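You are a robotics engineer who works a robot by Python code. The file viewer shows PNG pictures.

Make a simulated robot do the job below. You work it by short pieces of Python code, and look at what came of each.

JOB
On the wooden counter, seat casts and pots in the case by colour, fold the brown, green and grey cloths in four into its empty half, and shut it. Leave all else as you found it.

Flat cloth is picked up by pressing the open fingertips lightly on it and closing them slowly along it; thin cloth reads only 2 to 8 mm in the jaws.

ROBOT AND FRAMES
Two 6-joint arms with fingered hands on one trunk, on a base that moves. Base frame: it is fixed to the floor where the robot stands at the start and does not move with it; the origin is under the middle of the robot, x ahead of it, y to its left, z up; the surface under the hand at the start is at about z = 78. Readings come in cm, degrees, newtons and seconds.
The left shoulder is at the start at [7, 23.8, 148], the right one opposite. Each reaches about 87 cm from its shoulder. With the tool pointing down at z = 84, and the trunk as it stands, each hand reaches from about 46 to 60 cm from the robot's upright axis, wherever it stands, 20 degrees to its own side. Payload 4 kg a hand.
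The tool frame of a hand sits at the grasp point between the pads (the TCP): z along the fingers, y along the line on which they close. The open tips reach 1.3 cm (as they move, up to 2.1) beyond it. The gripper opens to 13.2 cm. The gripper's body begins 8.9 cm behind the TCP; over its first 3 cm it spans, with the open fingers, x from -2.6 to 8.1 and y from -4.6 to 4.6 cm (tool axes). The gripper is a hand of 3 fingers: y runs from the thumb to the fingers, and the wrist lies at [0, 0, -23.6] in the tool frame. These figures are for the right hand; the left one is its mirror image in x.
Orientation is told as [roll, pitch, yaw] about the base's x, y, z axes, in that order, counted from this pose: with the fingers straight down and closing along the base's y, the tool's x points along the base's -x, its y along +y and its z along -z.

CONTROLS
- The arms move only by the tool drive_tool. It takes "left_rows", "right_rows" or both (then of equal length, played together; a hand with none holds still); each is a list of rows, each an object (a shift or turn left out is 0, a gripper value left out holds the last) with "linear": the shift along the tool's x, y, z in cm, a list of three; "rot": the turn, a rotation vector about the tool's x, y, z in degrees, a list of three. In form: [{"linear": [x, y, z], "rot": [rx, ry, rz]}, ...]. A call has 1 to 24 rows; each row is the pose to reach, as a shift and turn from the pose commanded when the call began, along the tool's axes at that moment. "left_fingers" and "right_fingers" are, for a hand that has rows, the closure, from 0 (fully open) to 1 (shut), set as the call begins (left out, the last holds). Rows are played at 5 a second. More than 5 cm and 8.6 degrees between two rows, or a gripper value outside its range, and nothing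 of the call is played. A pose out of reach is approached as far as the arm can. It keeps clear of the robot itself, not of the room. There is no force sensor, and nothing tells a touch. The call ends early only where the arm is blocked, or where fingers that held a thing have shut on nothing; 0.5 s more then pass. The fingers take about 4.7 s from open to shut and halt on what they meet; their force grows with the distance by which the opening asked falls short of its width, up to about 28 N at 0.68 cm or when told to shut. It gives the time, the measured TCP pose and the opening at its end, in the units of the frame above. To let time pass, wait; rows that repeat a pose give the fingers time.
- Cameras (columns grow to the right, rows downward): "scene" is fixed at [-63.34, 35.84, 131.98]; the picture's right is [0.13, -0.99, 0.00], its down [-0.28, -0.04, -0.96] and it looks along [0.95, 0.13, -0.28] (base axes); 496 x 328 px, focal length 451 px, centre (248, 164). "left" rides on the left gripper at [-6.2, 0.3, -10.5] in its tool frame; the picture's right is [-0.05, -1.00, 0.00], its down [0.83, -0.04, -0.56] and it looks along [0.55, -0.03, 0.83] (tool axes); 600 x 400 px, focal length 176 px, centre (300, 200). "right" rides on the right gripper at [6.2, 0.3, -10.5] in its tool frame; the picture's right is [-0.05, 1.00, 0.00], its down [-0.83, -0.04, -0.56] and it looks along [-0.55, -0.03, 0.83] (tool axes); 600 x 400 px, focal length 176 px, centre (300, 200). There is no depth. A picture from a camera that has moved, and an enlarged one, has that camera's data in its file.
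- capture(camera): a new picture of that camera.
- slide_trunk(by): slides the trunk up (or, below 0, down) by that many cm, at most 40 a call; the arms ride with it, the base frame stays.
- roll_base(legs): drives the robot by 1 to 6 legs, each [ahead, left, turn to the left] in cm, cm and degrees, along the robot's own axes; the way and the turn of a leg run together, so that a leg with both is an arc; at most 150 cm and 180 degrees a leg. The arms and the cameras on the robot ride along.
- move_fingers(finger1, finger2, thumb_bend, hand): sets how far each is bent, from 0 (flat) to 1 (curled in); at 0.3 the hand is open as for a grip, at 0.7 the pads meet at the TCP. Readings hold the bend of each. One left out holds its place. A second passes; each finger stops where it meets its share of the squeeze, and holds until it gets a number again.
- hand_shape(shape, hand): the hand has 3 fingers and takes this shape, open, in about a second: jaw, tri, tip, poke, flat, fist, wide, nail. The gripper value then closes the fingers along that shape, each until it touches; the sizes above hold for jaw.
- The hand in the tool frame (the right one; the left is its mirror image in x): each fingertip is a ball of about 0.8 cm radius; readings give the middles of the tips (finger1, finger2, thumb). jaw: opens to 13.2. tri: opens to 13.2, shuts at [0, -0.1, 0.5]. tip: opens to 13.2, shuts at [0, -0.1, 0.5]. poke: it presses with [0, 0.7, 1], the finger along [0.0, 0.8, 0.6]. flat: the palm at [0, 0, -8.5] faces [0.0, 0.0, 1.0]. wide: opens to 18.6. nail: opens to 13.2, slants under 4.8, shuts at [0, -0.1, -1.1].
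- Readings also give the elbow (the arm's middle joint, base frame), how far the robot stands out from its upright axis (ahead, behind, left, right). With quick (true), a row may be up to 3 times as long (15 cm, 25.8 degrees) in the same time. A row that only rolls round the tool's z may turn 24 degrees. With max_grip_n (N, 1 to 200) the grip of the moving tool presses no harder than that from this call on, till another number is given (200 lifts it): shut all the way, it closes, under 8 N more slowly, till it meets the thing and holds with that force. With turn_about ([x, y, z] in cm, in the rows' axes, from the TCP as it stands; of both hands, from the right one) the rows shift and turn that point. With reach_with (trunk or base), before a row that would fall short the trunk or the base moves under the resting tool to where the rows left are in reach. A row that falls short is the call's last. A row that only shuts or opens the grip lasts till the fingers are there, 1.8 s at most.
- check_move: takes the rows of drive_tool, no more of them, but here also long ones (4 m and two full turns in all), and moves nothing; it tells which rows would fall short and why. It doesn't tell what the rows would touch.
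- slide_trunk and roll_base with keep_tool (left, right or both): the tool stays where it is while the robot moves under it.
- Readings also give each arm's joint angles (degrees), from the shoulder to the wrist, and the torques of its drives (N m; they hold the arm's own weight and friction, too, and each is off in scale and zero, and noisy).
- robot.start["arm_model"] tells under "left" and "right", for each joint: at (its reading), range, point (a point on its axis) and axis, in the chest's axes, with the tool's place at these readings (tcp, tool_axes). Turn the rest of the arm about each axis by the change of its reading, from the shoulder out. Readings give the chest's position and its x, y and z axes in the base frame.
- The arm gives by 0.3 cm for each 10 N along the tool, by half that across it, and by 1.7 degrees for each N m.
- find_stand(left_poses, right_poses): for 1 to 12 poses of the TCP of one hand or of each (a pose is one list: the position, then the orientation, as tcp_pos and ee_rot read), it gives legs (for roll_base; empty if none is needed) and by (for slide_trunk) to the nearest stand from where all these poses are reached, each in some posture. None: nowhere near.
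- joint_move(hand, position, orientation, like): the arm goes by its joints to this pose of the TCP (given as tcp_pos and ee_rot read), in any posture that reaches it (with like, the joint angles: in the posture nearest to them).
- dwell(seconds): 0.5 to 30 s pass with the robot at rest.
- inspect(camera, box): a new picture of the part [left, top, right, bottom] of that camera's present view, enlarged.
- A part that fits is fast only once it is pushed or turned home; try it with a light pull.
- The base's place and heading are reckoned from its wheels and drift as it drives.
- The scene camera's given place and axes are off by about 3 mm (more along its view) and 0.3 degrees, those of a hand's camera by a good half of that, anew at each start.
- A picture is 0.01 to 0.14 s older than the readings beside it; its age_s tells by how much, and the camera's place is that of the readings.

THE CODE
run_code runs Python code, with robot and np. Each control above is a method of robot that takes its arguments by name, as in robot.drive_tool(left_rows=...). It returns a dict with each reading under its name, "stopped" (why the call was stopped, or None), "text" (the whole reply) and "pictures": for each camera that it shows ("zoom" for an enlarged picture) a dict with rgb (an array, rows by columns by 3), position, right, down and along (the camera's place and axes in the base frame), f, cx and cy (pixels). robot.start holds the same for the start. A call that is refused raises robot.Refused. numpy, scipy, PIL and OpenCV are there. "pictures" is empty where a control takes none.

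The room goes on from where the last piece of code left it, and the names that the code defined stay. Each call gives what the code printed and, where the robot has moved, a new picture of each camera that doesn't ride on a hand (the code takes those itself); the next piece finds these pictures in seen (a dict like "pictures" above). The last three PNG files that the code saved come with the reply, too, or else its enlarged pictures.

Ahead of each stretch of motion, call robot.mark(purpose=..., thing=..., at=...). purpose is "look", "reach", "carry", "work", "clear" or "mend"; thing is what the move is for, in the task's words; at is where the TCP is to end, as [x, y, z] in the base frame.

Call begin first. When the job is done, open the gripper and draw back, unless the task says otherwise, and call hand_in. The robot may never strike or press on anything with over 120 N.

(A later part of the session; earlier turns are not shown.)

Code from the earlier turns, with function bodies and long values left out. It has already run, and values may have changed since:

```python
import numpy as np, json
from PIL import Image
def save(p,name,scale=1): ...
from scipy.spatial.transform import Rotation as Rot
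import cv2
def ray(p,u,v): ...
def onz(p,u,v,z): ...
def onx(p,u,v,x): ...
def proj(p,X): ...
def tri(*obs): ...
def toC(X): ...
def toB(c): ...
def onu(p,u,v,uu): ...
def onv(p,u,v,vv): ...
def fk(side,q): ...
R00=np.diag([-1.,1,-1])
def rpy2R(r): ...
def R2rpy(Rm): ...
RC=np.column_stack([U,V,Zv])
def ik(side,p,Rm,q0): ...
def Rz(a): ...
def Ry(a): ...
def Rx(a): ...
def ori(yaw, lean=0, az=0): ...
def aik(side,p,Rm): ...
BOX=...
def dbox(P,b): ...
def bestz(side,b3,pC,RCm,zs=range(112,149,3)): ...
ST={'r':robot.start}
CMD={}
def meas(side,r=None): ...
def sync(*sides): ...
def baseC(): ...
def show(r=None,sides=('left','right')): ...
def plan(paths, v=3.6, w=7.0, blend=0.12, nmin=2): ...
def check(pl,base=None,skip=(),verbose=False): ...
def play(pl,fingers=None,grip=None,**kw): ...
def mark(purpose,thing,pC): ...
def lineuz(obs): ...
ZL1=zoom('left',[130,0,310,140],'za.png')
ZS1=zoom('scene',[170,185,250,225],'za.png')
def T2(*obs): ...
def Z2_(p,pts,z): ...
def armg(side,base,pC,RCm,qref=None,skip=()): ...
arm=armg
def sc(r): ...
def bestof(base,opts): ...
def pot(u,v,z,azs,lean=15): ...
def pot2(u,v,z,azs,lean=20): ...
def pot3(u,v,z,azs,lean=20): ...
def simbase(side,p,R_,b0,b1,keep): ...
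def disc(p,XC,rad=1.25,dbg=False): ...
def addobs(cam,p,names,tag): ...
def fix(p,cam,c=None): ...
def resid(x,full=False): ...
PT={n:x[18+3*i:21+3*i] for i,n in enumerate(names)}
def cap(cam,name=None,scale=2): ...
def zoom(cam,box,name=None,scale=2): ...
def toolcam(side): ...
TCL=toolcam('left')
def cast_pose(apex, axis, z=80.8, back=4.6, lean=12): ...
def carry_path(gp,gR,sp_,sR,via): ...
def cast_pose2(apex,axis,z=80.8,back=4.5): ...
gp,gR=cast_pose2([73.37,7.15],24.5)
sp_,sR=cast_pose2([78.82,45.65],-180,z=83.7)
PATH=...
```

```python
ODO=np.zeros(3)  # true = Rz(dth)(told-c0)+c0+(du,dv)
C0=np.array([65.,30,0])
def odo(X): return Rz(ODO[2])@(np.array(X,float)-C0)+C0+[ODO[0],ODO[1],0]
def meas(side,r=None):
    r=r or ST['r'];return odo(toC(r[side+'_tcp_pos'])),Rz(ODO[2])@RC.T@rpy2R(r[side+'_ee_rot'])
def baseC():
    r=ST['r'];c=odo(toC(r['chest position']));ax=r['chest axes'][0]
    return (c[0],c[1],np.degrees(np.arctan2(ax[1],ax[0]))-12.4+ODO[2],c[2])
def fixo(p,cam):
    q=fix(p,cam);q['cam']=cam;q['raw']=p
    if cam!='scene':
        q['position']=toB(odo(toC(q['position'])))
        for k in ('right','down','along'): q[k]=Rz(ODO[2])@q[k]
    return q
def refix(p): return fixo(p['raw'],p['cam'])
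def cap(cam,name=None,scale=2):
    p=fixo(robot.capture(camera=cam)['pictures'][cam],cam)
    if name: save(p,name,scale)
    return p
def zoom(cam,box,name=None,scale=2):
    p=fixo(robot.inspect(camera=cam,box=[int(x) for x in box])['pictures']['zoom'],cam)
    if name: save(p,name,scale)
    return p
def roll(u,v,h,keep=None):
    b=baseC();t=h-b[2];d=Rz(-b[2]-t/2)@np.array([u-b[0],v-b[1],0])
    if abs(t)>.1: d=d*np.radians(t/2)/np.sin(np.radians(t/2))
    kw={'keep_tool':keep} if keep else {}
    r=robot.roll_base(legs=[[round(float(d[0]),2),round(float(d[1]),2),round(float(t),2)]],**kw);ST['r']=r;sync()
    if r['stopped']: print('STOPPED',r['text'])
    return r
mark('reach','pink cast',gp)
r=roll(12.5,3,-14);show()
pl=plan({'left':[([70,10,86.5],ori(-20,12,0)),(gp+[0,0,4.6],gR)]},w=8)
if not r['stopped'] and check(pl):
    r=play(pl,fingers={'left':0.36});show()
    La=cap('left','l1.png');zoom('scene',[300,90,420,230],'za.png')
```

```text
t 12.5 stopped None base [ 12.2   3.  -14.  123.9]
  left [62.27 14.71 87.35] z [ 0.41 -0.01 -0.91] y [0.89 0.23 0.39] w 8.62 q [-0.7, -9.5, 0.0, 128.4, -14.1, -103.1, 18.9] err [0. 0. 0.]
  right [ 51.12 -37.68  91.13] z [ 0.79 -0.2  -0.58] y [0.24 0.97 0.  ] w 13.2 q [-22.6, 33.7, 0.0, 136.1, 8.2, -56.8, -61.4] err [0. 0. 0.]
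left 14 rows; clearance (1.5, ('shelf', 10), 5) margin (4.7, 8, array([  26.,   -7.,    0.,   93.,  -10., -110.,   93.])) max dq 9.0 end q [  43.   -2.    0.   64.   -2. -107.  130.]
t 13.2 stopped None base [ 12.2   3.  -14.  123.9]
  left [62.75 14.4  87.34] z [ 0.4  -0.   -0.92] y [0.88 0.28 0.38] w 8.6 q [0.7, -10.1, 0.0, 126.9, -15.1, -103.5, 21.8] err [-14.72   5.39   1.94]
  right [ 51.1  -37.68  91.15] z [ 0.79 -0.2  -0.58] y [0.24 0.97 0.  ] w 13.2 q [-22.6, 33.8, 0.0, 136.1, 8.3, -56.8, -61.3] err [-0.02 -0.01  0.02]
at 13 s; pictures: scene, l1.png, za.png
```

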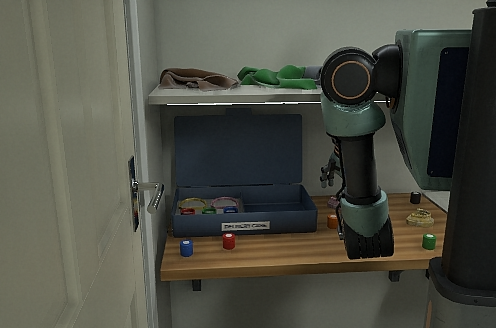

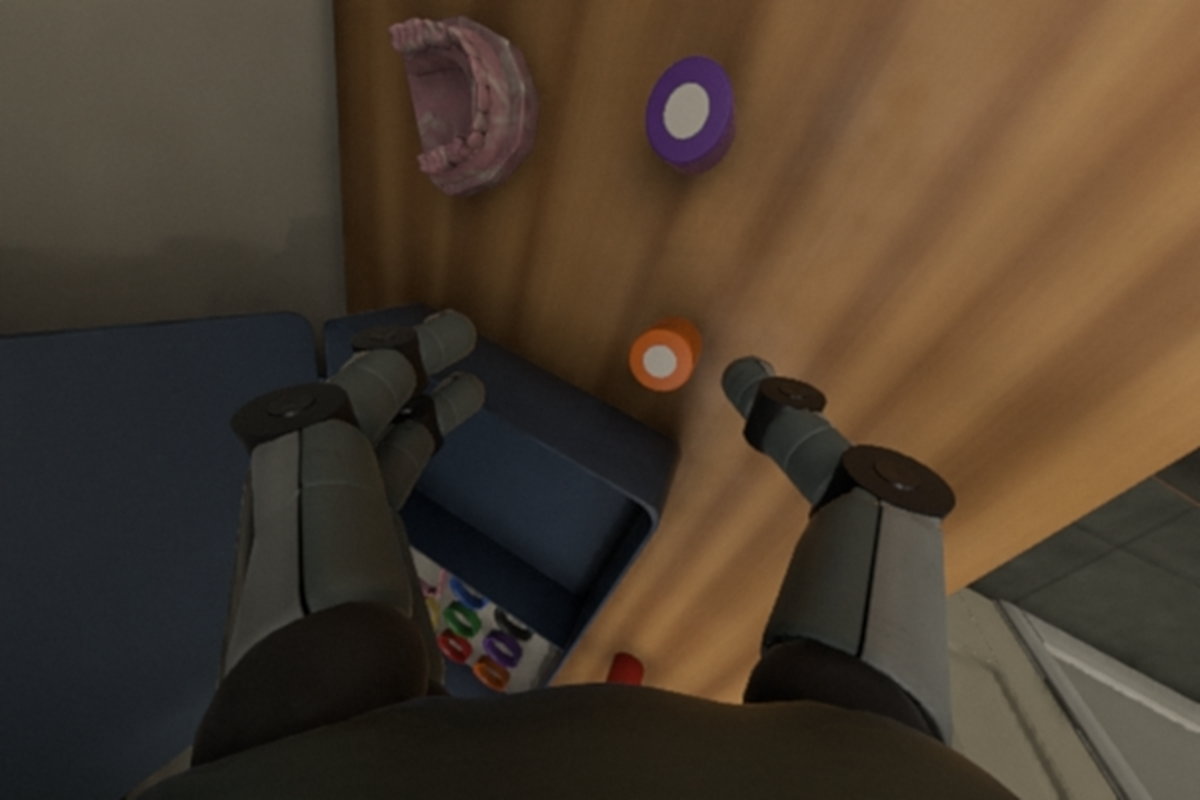

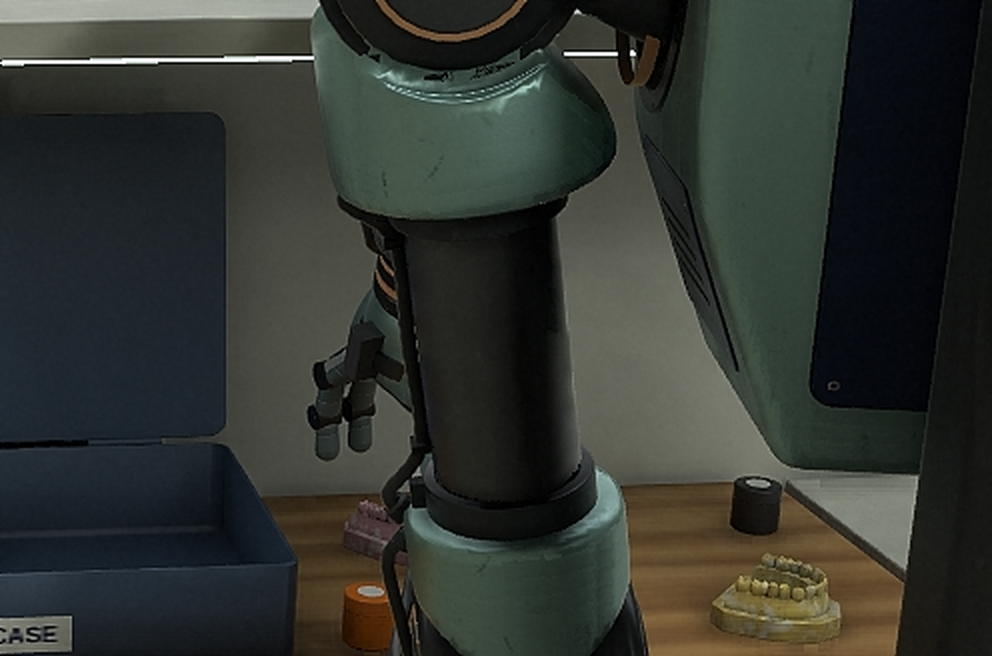

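```python
print(r['text'])
```

```text
clock: 13.2
left_tcp_pos: [58.19, 27.54, 87.34]
left_ee_rot: [22.6, -6.6, -62.5]
left_gripper_width: 8.6
left_shape: jaw
left_bend: [0.44, 0.44, 0.44]
left_fingertips: [[-1.12, 4.98, 0.49], [1.2, 5.04, 0.47], [0.04, -5.16, 0.39]]
left_joint angles: [0.7, -10.1, 0.0, 126.9, -15.1, -103.5, 21.8]
left_joint torques: [5.9, -1.93, -0.23, 6.16, 0.09, 0.46, -0.03]
left_elbow: [22.0, 23.5, 92.5]
left hand out of reach, approached as far as the arm can: row 2 (row 2: the arm would meet the robot's body; short by 1.4 cm and 9.0 degrees)
right_tcp_pos: [58.0, -25.83, 91.15]
right_ee_rot: [0.2, -54.9, -1.8]
right_gripper_width: 13.2
right_shape: jaw
right_bend: [0.3, 0.3, 0.3]
right_fingertips: [[1.21, 7.41, 0.47], [-1.23, 7.37, 0.51], [-0.02, -7.45, 0.38]]
right_joint angles: [-22.6, 33.8, 0.0, 136.1, 8.3, -56.8, -61.3]
right_joint torques: [3.28, 7.36, -0.41, 3.12, -0.29, 0.73, -0.17]
right_elbow: [9.5, -35.9, 98.2]
left joints allow a turn about the tool's z of: [190.0, 0.0]
trunk travel left (down, up): [-68.5, 25.5]
robot x, y, heading: [10.94, 5.66, -1.4]
stands out: [53.0, 26.0, 30.0, 49.0]
chest position: [11.24, 5.58, 123.94]
chest axes: [[0.9996, -0.0279, -0.001], [0.0279, 0.9996, 0.0006], [0.0009, -0.0006, 1.0]]
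at 13 s; pictures: none, as the robot has not moved
```

```python
sync()
def rows_of(pl,i=0,k=None,cmd=None):
    args={}
    for s in pl:
        p0,R0_=(cmd or CMD)[s]
        args[s+'_rows']=[{'linear':[round(float(x),3) for x in R0_.T@(p-p0)],'rot':[round(float(x),3) for x in Rot.from_matrix(R0_.T@R_).as_rotvec(degrees=True)]} for p,R_ in pl[s][i:(None if k is None else i+k)]]
    return args
def rcheck(pl):
    n=len(next(iter(pl.values())));idx=np.unique(np.linspace(0,n-1,min(n,24)).round().astype(int))
    t=robot.check_move(**rows_of({s:[pl[s][i] for i in idx] for s in pl}))
    return t
def play(pl,fingers=None,grip=None,**kw):
    n=len(next(iter(pl.values())));i=0
    while i<n:
        k=n-i if n-i<=24 else min(24,int(np.ceil((n-i)/np.ceil((n-i)/24))))
        args=rows_of(pl,i,k)
        for s in pl:
            if fingers and s in fingers and i==0: args[s+'_fingers']=float(fingers[s])
        if grip and i==0: args['max_grip_n']=grip
        r=robot.drive_tool(**args,**kw);ST['r']=r
        short=[l for l in r['text'].split('\n') if 'out of reach' in l or 'short' in l]
        if r['stopped'] or short:
            print('STOPPED',r['stopped'],short);r['stopped']=r['stopped'] or short[0];sync(*pl.keys());return r
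        for s in pl: CMD[s]=pl[s][i+k-1]
        i+=k
    return r
pl=plan({'left':[([71,14,86.5],ori(-25,10,0)),(gp+[0,0,4.6],gR)]},w=8)
check(pl);t=rcheck(pl);print(t.keys());print(t['text'])
for n in ('orange','purple'):
    d=disc(La,PT[n]);print(n,toC(onz(La,*d[0],81.32))-PT[n])
```

```text
left 14 rows; clearance (1.3, ('shelf', 10), 5) margin (2.9, 6, array([  23.,    0.,    0.,   98.,   -2., -112.,   78.])) max dq 9.0 end q [  43.   -2.    0.   64.   -2. -107.  130.]
dict_keys(['stopped', 'text', 'every row is in reach', 'left fingertips at the last pose, as now bent (base frame)', 'pictures'])
every row is in reach
left fingertips at the last pose, as now bent (base frame): [[71.7, 30.2, 84.8], [69.8, 28.8, 84.8], [76.9, 21.4, 85.0]]
orange [-0.15  0.02  0.  ]
purple [-0.11  0.04  0.  ]
at 13 s; pictures: scene
```

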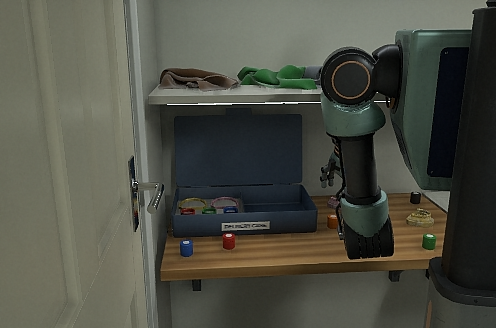

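```python
ODO[:]=[0.13,-0.03,0];sync()
def go(paths,fingers=None,grip=None,skip=(),minclear=0.5,dry=False,**kw):
    pl=plan(paths,**kw);ok=check(pl,skip=skip);t=rcheck(pl)
    if 'every row is in reach' not in t['text']: print('NOT RUN:',t['text']);return None
    if dry: return pl
    if LASTCLEAR[0]<minclear: print('NOT RUN: clearance');return None
    r=play(pl,fingers,grip);show(sides=tuple(paths));return r
LASTCLEAR=[99]
def check(pl,base=None,skip=(),verbose=False):
    base=base or baseC();ok=True;LASTCLEAR[0]=99
    for s in pl:
        q=np.array(ST['r'][s+'_joint angles']);worst=(99,);wm=(99,);dq=0
        for i,(p,R_) in enumerate(pl[s]):
            r=arm(s,base,p,R_,qref=q,skip=skip)
            if r is None: print(s,'row',i,'unreachable',p);ok=False;LASTCLEAR[0]=-99;continue
            dq=max(dq,np.abs(r[0]-q).max());q=r[0]
            if verbose: print(i,p,r)
            if r[2]<worst[0]: worst=(r[2],r[3],i)
            if r[1]<wm[0]: wm=(r[1],i,r[0])
        print(s,len(pl[s]),'rows; clearance',worst,'margin',wm,'max dq',round(dq),'end q',q)
        ok=ok and wm[0]>0;LASTCLEAR[0]=min(LASTCLEAR[0],worst[0])
    return ok
CAST=np.array([(0,0),(1.05,1.88),(3.15,3.17),(5.65,3.65),(6.85,2.8),(6.85,-2.8),(5.65,-3.65),(3.15,-3.17),(1.05,-1.88)])
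def castpoly(apex,axis,z): return np.array([np.r_[np.array(apex[:2])+Rz(axis)[:2,:2]@c,z] for c in CAST])
def overlay(p,name,polys=(),pts=(),scale=2):
    im=np.array(Image.fromarray(p['rgb'].astype(np.uint8)).resize((p['rgb'].shape[1]*scale,p['rgb'].shape[0]*scale),Image.LANCZOS))
    for P in polys:
        uv=np.array([proj(p,toB(x)) for x in P])*scale
        cv2.polylines(im,[np.clip(uv*16,-1e6,1e6).astype(np.int32)],True,(0,255,255),1,cv2.LINE_AA,4)
    for x in pts:
        uv=proj(p,toB(x))*scale
        if np.all(np.abs(uv)<5000): cv2.drawMarker(im,(int(uv[0]),int(uv[1])),(255,255,0),cv2.MARKER_CROSS,12,1)
    Image.fromarray(im).save(name)
def zoomat(cam,XC,half,name=None):
    p=cap(cam);c=proj(p,toB(XC));dep=(toB(XC)-p['position'])@p['along'];h=max(p['f']*half/dep,p['rgb'].shape[0]/12)
    H,W=p['rgb'].shape[:2];h=min(h,H/2);w=h*W/H;cx=np.clip(c[0],w,W-w);cy=np.clip(c[1],h,H-h)
    return zoom(cam,[cx-w,cy-h,cx+w,cy+h],name)
mark('reach','pink cast',gp)
r=go({'left':[([71,14,86.5],ori(-25,10,0)),(gp+[0,0,4.6],gR)]},w=8)
Lb=zoomat('left',gp-[0,0,1],7)
overlay(Lb,'l1.png',[castpoly([73.37,7.15],24.5,78),castpoly([73.37,7.15],24.5,79.2)],[PT['pm1'],PT['pm2']])
```

```text
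left 14 rows; clearance (1.3, ('shelf', 10), 5) margin (2.8, 6, array([  23.,    0.,    0.,   99.,   -2., -112.,   78.])) max dq 9 end q [  43.   -2.    0.   64.   -2. -107.  130.]
t 16.5 stopped None base [ 12.4   3.  -14.  123.9]
  left [77.54  9.14 85.36] z [-0. -0. -1.] y [-0.42  0.91  0.  ] w 8.6 q [42.4, -2.4, 0.0, 65.3, -1.7, -107.8, 130.0] err [ 0.07  0.13 -0.04]
at 16 s; pictures: scene, l1.png
```

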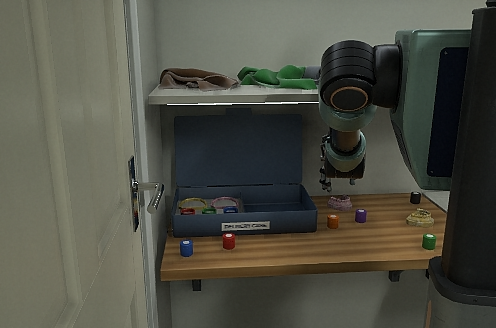

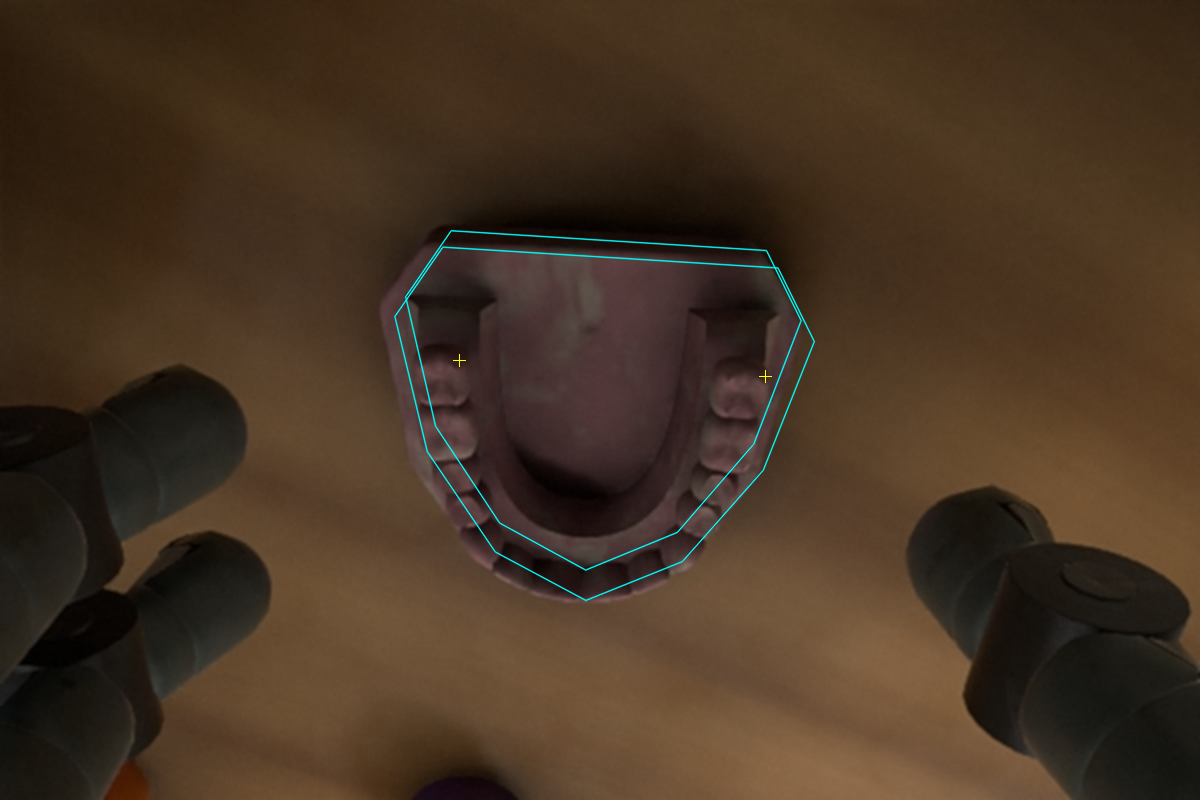

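```python
def grip(side,f,n=None,rows=1):
    sides=[side] if isinstance(side,str) else side
    a_={}
    for s in sides:
        a_[s+'_rows']=[{'linear':[0,0,0],'rot':[0,0,0]}]*rows;a_[s+'_fingers']=float(f)
    if n: a_['max_grip_n']=n
    r=robot.drive_tool(**a_);ST['r']=r
    if r['stopped']: print('STOPPED',r['stopped']);sync(*sides)
    for s in sides: print('t',r['clock'],s,'w',r[s+'_gripper_width'],'tips',r[s+'_fingertips'],'pos',meas(s)[0])
    return r
g2=gp+gR[:,1]*0.15
r=go({'left':[(g2,gR)]},v=2.0)
mark('carry','pink cast',sp_)
grip('left',1,16)
Lc=zoomat('left',gp-[0,0,1],6,'l1.png');zoom('scene',[310,170,380,220],'za.png')
```

```text
left 4 rows; clearance (1.8, ('bwall', 13), 0) margin (9.0, 0, array([  42.,   -2.,    0.,   64.,   -2., -106.,  130.])) max dq 3 end q [  41.   -2.    0.   60.   -2. -100.  130.]
t 18.2 stopped None base [ 12.5   3.  -14.  123.9]
  left [77.44  9.16 80.7 ] z [-0. -0. -1.] y [-0.42  0.91  0.  ] w 8.6 q [40.6, -2.3, 0.0, 60.1, -1.6, -100.7, 129.9] err [ 0.04  0.01 -0.1 ]
t 20.3 left w 5.38 tips [[-1.25, 3.42, 0.5], [1.21, 3.28, 0.49], [0.1, -3.79, 0.42]] pos [77.44  9.16 80.7 ]
at 20 s; pictures: scene, l1.png, za.png
```

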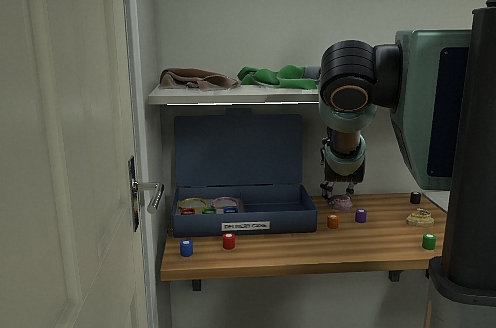

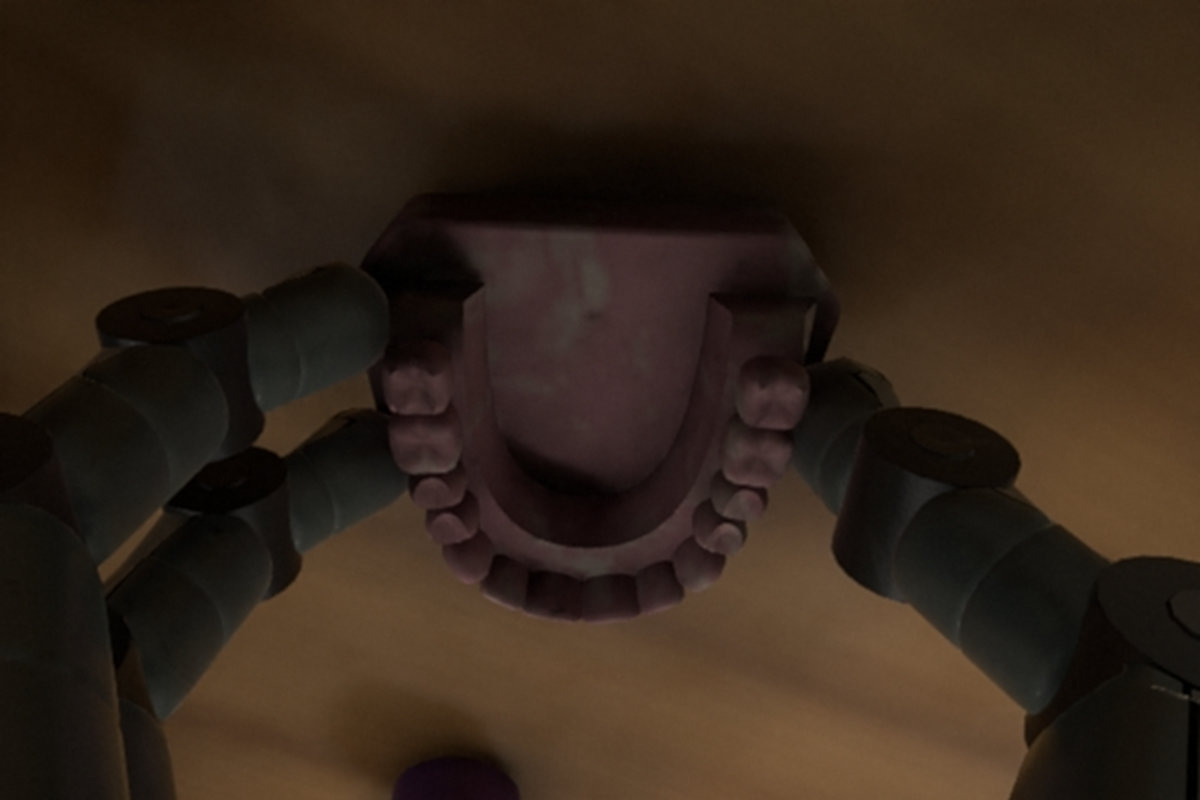

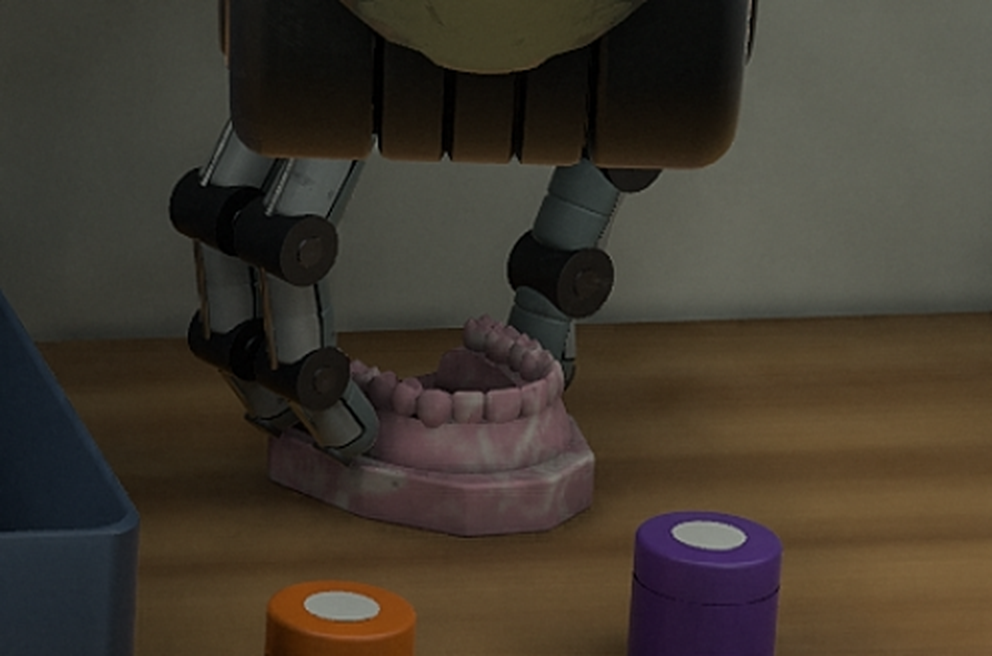

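```python
def cast_in_hand(p,rearL,rearR,molL,molR,zb):
    # pixel pairs (2x); zb = height of the cast's bottom
    a_=Z2_(p,[rearL,rearR],zb+1.2);m_=Z2_(p,[molL,molR],zb+3.05);return a_,m_
a_,m_=cast_in_hand(Lc,(419,220),(785,232),(415,375),(772,393),78)
t_,Rm=meas('left');print((a_-t_)@Rm,(m_-t_)@Rm)
PATH=[(g2+[0,0,2.5],gR),([75,10,86.2],ori(-80,13,0)),([73,13.5,90],ori(-178,36,0)),([73,26.5,90],ori(-180,36,0)),([74.2,35,86.9],ori(-180,16,0)),(sp_+[0,0,2.3],sR)]
r=go({'left':PATH},v=[2.5,3.5,3.5,3.5,3.2,3.0],w=8.2,blend=0.3)
Ld=cap('left','l1.png');Le=zoomat('left',[74,46,81.5],7,'zb.png');Sa=zoom('scene',[170,175,270,230],'za.png')
```

```text
[[-2.37  2.58  1.5 ]
 [-2.48 -2.56  1.5 ]] [[-0.91  2.41 -0.35]
 [-0.9  -2.3  -0.35]]
left 38 rows; clearance (1.2, ('shelf', 10), 35) margin (9.3, 5, array([  37.,   -4.,    0.,   72.,   -8., -106.,   92.])) max dq 10 end q [  28.   45.    0.   69.   40. -102.  -91.]
NOT RUN: left hand would fall short: row 14, 15, 16 (row 14: the arm would meet the robot's body; short by 0.4 cm and 8.0 degrees; another posture of the arm reaches the last pose; with reach_with the robot looks for a place from which the rows are in reach)
left fingertips at the last pose, as now bent (base frame): [[62.0, 57.0, 85.3], [64.3, 57.7, 85.3], [61.6, 64.3, 85.4]]
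at 20 s; pictures: scene, l1.png, zb.png, za.png
```

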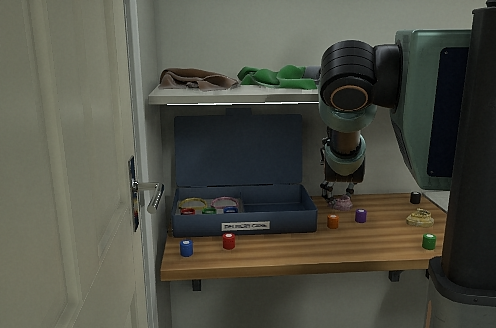

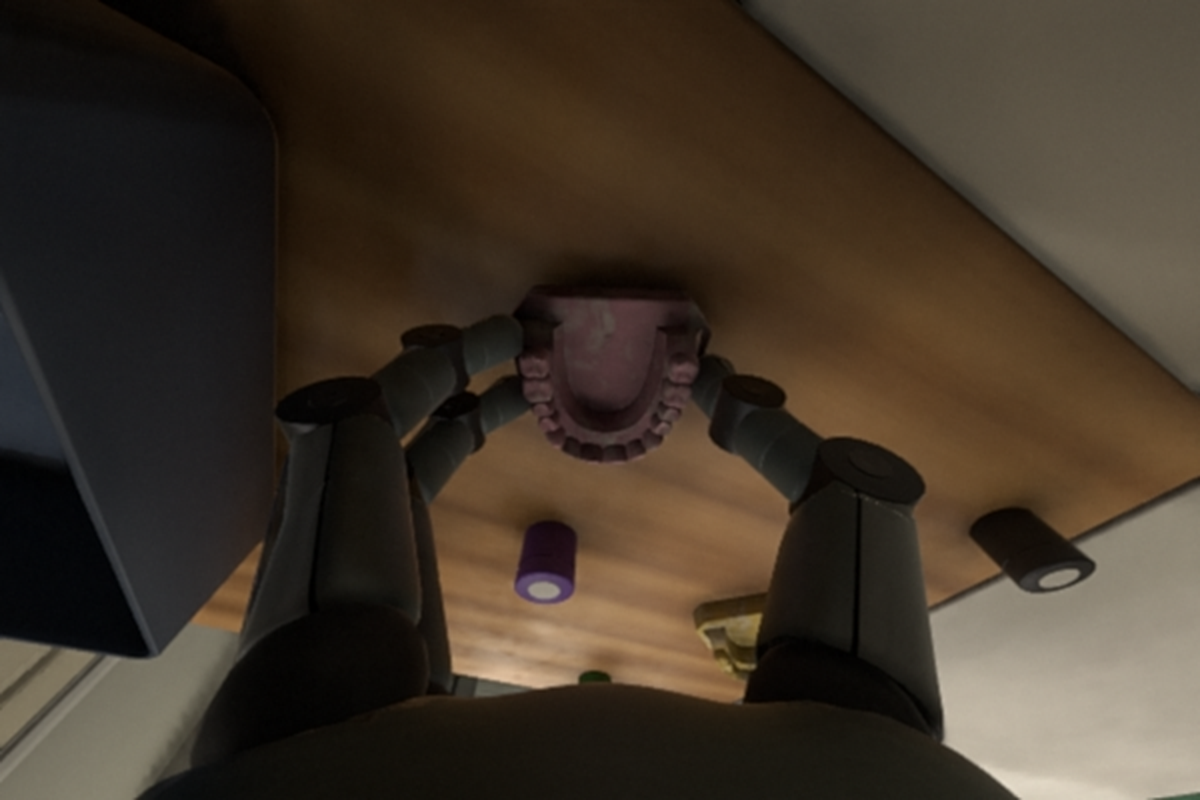

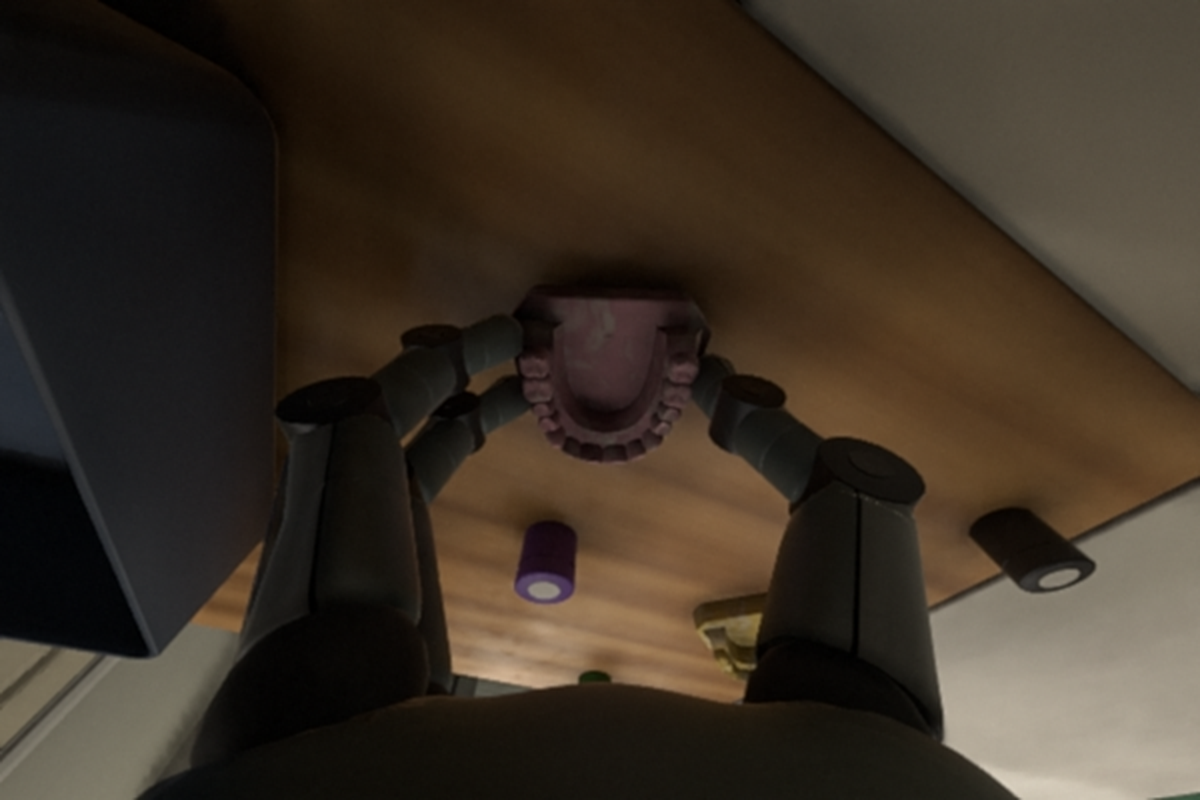

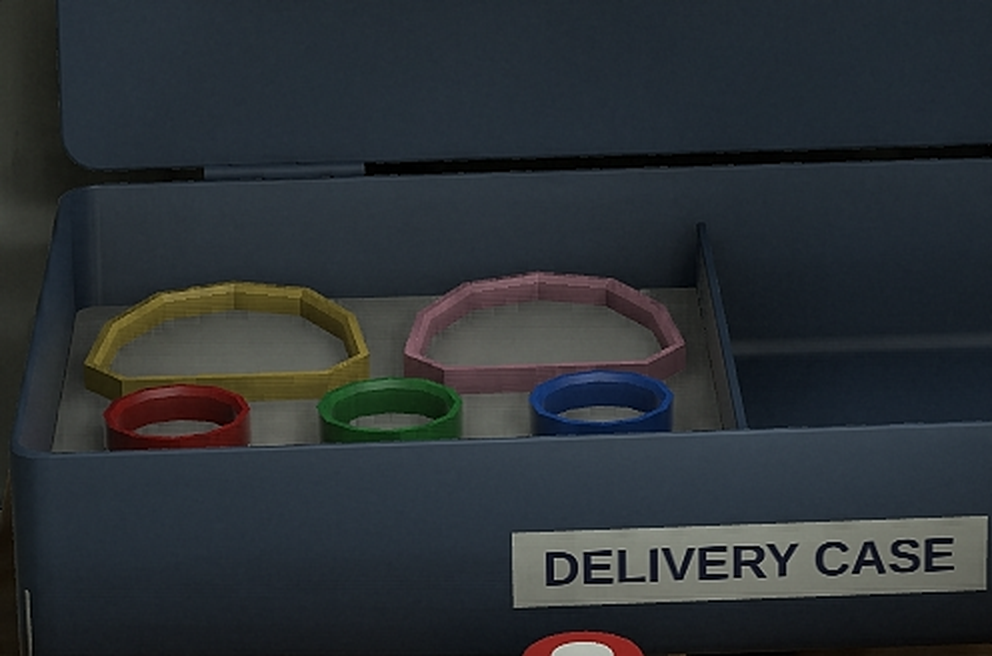

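```python
def pose_of_q(side,q,base=None):
    b=base or baseC();p,R_,_=fk(side,q);Rb=Rz(b[2]);return Rb@p+[b[0],b[1],b[3]],Rb@R_
import re
qn=ST['r']['left_joint angles'];LIM={}
for q1,q4 in ((-10,120),(5,120),(15,110),(25,95),(35,75),(45,55),(55,40),(65,30)):
    q2s=list(range(4,-23,-2))
    rows=[pose_of_q('left',[q1,q2,0,q4,0,-85,100]) for q2 in q2s]
    t=robot.check_move(**rows_of({'left':rows}))['text']
    m=re.search(r'row (\d+)',t) if 'would fall short' in t else None
    print(q1,q4,q2s[int(m.group(1))-1] if m else None,t.split('\n')[0][:150])
print(ST['r']['clock'],robot.capture(camera='scene').get('clock'))
```

```text
-10 120 -10 left hand would fall short: row 8, 9, 10, 11, 12, 13, 14 (row 8: the arm would meet the robot's body; short by 0.7 cm and 1.0 degrees; the last pose i
5 120 -10 left hand would fall short: row 8, 9, 10, 11, 12, 13, 14 (row 8: the arm would meet the robot's body; short by 0.6 cm and 1.0 degrees; no clear postur
15 110 -10 left hand would fall short: row 8, 9, 10, 11, 12, 13, 14 (row 8: the arm would meet the robot's body; short by 0.8 cm and 1.0 degrees; the last pose i
25 95 -12 left hand would fall short: row 9, 10, 11, 12, 13, 14 (row 9: the arm would meet the robot's body; short by 0.5 cm and 1.0 degrees; the last pose is i
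35 75 -16 left hand would fall short: row 11, 12, 13, 14 (row 11: the arm would meet the robot's body; short by 1.6 cm and 1.0 degrees; the last pose is in reac
45 55 -18 left hand would fall short: row 12, 13, 14 (row 12: the arm would meet the robot's body; short by 0.6 cm and 0.0 degrees; the last pose is in reach wi
55 40 -22 left hand would fall short: row 14 (row 14: the arm would meet the robot's body; short by 2.8 cm and 2.0 degrees; the last pose is in reach with the t
65 30 -22 left hand would fall short: row 14 (row 14: the arm would meet the robot's body; short by 0.3 cm and 0.0 degrees; the last pose is in reach with the t
20.3 None
at 20 s; pictures: scene
```

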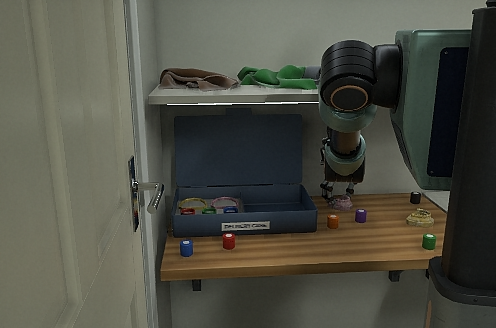

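```python
def arm(side,base,pC,RCm,qref=None,skip=()):
    r=armg(side,base,pC,RCm,qref,skip)
    if r is None: return None
    q=r[0];m=q[1]-np.interp(q[0],[15,25,35,45,55,70],[-8.8,-10.8,-14,-16.8,-20,-22])
    return q,round(float(min(r[1],m*2)),1),r[2],r[3]
def params(R_,near=0):
    z=R_[:,2];lean=np.degrees(np.arccos(np.clip(-z[2],-1,1)));az=np.degrees(np.arctan2(z[1],z[0]))
    M=(Rz(az)@Ry(-lean)@Rz(-az)).T@R_@R00.T;yaw=np.degrees(np.arctan2(M[1,0],M[0,0]))
    return (yaw-near+180)%360-180+near,lean,az
YAW={'left':24.5,'right':-14}
def W(side,wps,n=4):
    # waypoints (pos,yaw,lean,az) -> dense list of (pos,R), even in yaw and lean
    p0=CMD[side][0];y0,l0,a0=params(CMD[side][1],YAW[side]);out=[]
    lv=lambda l,a:np.array([l*np.cos(np.radians(a)),l*np.sin(np.radians(a))])
    prev=(p0,y0,lv(l0,a0))
    for p,y,l,a in wps:
        cur=(np.array(p,float),y,lv(l,a))
        for k in range(1,n+1):
            t=k/n;L_=prev[2]+(cur[2]-prev[2])*t
            out.append((prev[0]+(cur[0]-prev[0])*t,ori(prev[1]+(cur[1]-prev[1])*t,np.linalg.norm(L_),np.degrees(np.arctan2(L_[1],L_[0])))))
        prev=cur
    return out
def mv(left=None,right=None,v=3.6,w=8.0,**kw):
    wp={s:x for s,x in (('left',left),('right',right)) if x}
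    if hasattr(v,'__len__'): v=list(np.repeat(v,4))
    kw.setdefault('blend',0.3)
    r=go({s:W(s,x) for s,x in wp.items()},v=v,w=w,**kw)
    if r is not None and not kw.get('dry'):
        for s,x in wp.items(): YAW[s]=params(CMD[s][1],x[-1][1] if not r['stopped'] else (x[-1][1]+YAW[s])/2)[0]
    return r
r=mv([(g2+[0,0,2.5],24.5,0,0),([75.5,11,86.2],-80,13,0),([73,14.5,90],-180,36,0),([73,26.5,90],-180,36,0),([74.2,35,86.8],-180,16,0),(sp_+[0,0,2.2],-180,0,0)],v=[2.5,3.5,3.5,3.5,3.2,3.0],w=8.2)
if r:
    Le=zoomat('left',[74,46,81.5],7,'zb.png');Sa=zoom('scene',[170,175,270,230],'za.png')
```

```text
left 38 rows; clearance (1.3, ('shelf', 10), 35) margin (9.6, 6, array([  35.,   -3.,    0.,   75.,   -4., -105.,   84.])) max dq 10 end q [  28.   45.    0.   69.   40. -102.  -91.]
NOT RUN: left hand would fall short: row 16 (row 16: the arm would meet the robot's body; short by 0.4 cm and 321.0 degrees; another posture of the arm reaches the last pose; with reach_with the robot looks for a place from which the rows are in reach)
left fingertips at the last pose, as now bent (base frame): [[62.0, 57.0, 85.2], [64.3, 57.7, 85.2], [61.6, 64.3, 85.3]]
at 20 s; pictures: scene
```

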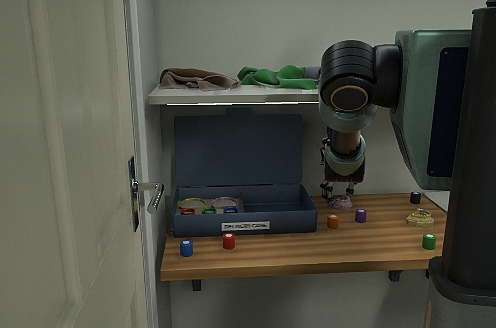

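```python
def rows_of(pl,i=0,k=None,cmd=None):
    args={}
    for s in pl:
        p0,R0_=(cmd or CMD)[s];prev=np.zeros(3);rows=[]
        for p,R_ in pl[s][i:(None if k is None else i+k)]:
            rv=Rot.from_matrix(R0_.T@R_).as_rotvec(degrees=True);n=np.linalg.norm(rv)
            if n>1e-6:
                alt=rv*(n-360)/n
                if np.linalg.norm(alt-prev)<np.linalg.norm(rv-prev): rv=alt
            prev=rv;rows.append({'linear':[round(float(x),3) for x in R0_.T@(p-p0)],'rot':[round(float(x),3) for x in rv]})
        args[s+'_rows']=rows
    return args
r=mv([(g2+[0,0,2.5],24.5,0,0),([75.5,11,86.2],-80,13,0),([73,14.5,90],-180,36,0),([73,26.5,90],-180,36,0),([74.2,35,86.8],-180,16,0),(sp_+[0,0,2.2],-180,0,0)],v=[2.5,3.5,3.5,3.5,3.2,3.0],w=7.8)
if r:
    Le=zoomat('left',[74,46,81.5],7,'zb.png');Sa=zoom('scene',[170,175,270,230],'za.png')
```

```text
left 39 rows; clearance (1.3, ('shelf', 10), 36) margin (9.6, 6, array([  36.,   -3.,    0.,   75.,   -4., -105.,   86.])) max dq 11 end q [  28.   45.    0.   69.   40. -102.  -91.]
t 28.8 stopped None base [ 12.5   3.1 -14.  123.9]
  left [74.09 45.72 85.63] z [ 0.   -0.01 -1.  ] y [ 0.   -1.    0.01] w 5.38 q [26.4, 45.6, 0.0, 70.0, 41.3, -101.7, -90.1] err [-0.23  0.07 -0.27]
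at 29 s; pictures: scene, zb.png, za.png
```

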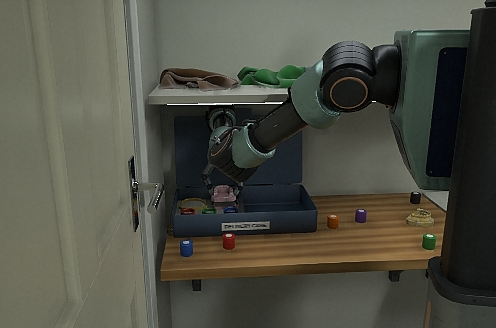

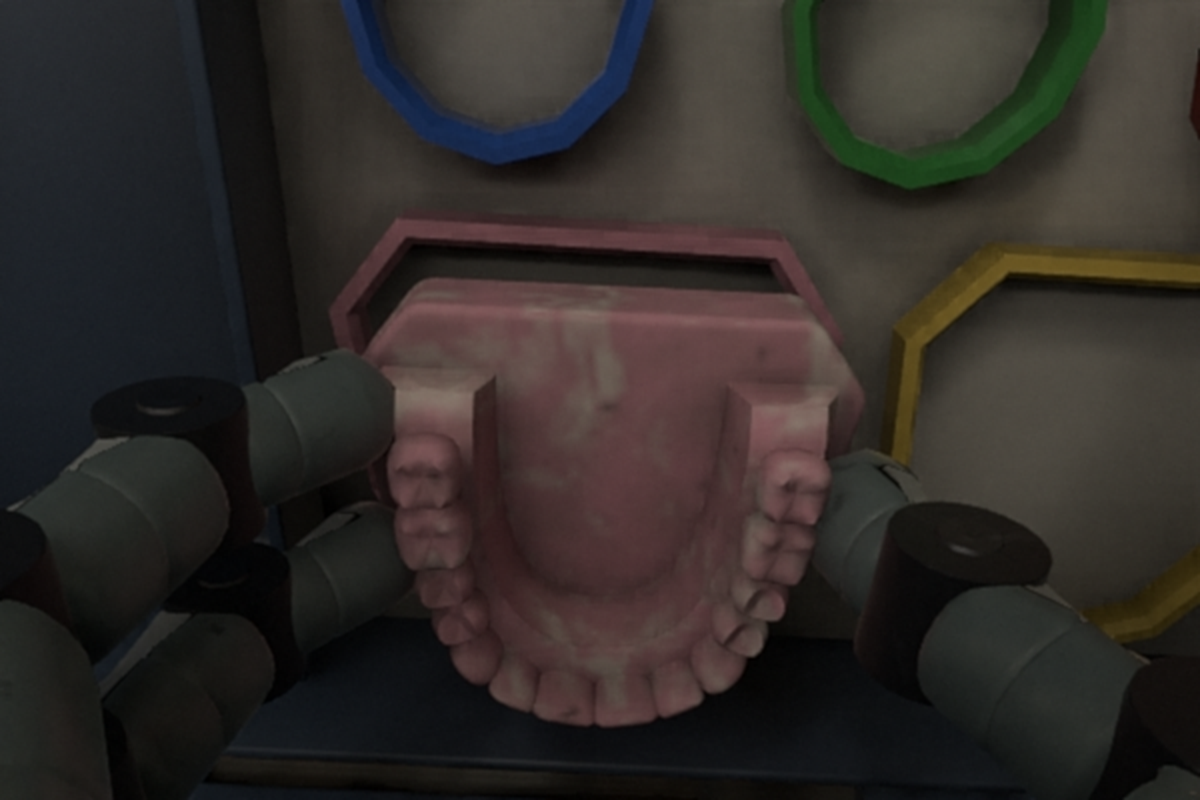

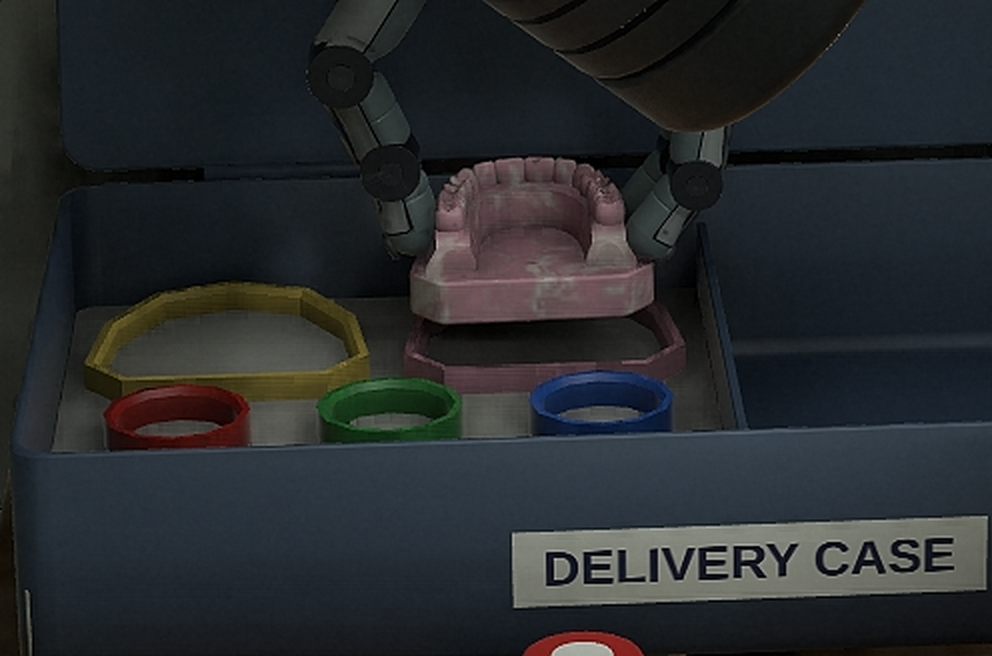

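```python
t_,Rm=meas('left');zb=t_[2]-2.7
print('seat',Z2_(Le,[(398,219),(782,238),(331,313),(1003,252),(894,332)],81.56),[PT[k] for k in ('s5','s4','s7','s1','s3')])
print('cast rear top',Z2_(Le,[(409,303),(812,321)],zb+1.2),'bottom',Z2_(Le,[(427,278),(800,295)],zb),'molars',Z2_(Le,[(424,470),(795,487)],zb+3.05))
print('tri',T2((Le,427,278),(Sa,622,318)),T2((Le,800,295),(Sa,441,323)),T2((Le,398,219),(Sa,651,358)),T2((Le,782,238),(Sa,445,366)))
print('thumb joints',toC(onu(Sa,388/2,174/2,73.1)),toC(onu(Sa,341/2,76/2,73.1)),toC(onu(Sa,383/2,225/2,74.1)),toC(onu(Sa,362/2,174/2,73.1)),'finger',toC(onu(Sa,696/2,186/2,72)))
```

```text
seat [[71.12 42.61 81.56]
 [71.05 48.6  81.56]
 [72.66 41.42 81.56]
 [71.05 52.11 81.56]
 [72.42 50.72 81.56]] [array([71.3 , 42.52, 81.56]), array([71.27, 48.72, 81.56]), array([72.81, 41.39, 81.56]), array([71.34, 52.1 , 81.56]), array([72.75, 50.98, 81.56])]
cast rear top [[71.61 43.2  84.13]
 [71.53 48.63 84.13]] bottom [[71.61 43.25 82.93]
 [71.53 48.71 82.93]] molars [[73.13 43.63 85.98]
 [73.09 48.34 85.98]]
tri (array([71.58, 43.32, 82.99]), [0.05, 0.05]) (array([71.52, 48.75, 83.01]), [0.06, 0.06]) (array([71.06, 42.61, 81.85]), [0.07, 0.07]) (array([71.  , 48.64, 81.83]), [0.09, 0.09])
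thumb joints [73.1  50.27 87.25] [73.1  51.58 90.39] [74.1  50.48 85.27] [73.1  51.05 87.28] finger [72.   41.08 86.97]
at 29 s; pictures: none, as the robot has not moved
```

```python
c=CMD['left'][0]
r=mv([(c+[0.12,-0.35,-0.8],-180,0,0),(c+[0.12,-0.35,-2.15],-180,0,0)],v=0.9,blend=0.1)
Le=zoomat('left',[74,46,81.5],7,'zb.png');Sa=zoom('scene',[170,175,270,230],'za.png');print(r['left_fingertips'],r['left_joint torques'])
```

```text
left 4 rows; clearance (1.9, ('shelf', 10), 0) margin (13.5, 0, array([  28.,   44.,    0.,   69.,   39., -101.,  -91.])) max dq 2 end q [ 27.  43.   0.  67.  38. -99. -92.]
t 29.9 stopped None base [ 12.4   3.1 -14.  123.9]
  left [74.28 45.35 83.58] z [-0.   -0.01 -1.  ] y [ 0.01 -1.    0.01] w 5.38 q [26.3, 43.6, 0.0, 67.7, 39.1, -99.4, -91.0] err [-0.16  0.05 -0.17]
[[-1.25, 3.42, 0.5], [1.21, 3.28, 0.49], [0.1, -3.79, 0.42]] [9.44, 9.9, -0.96, 5.46, 0.06, 0.07, -0.02]
at 30 s; pictures: scene, zb.png, za.png
```

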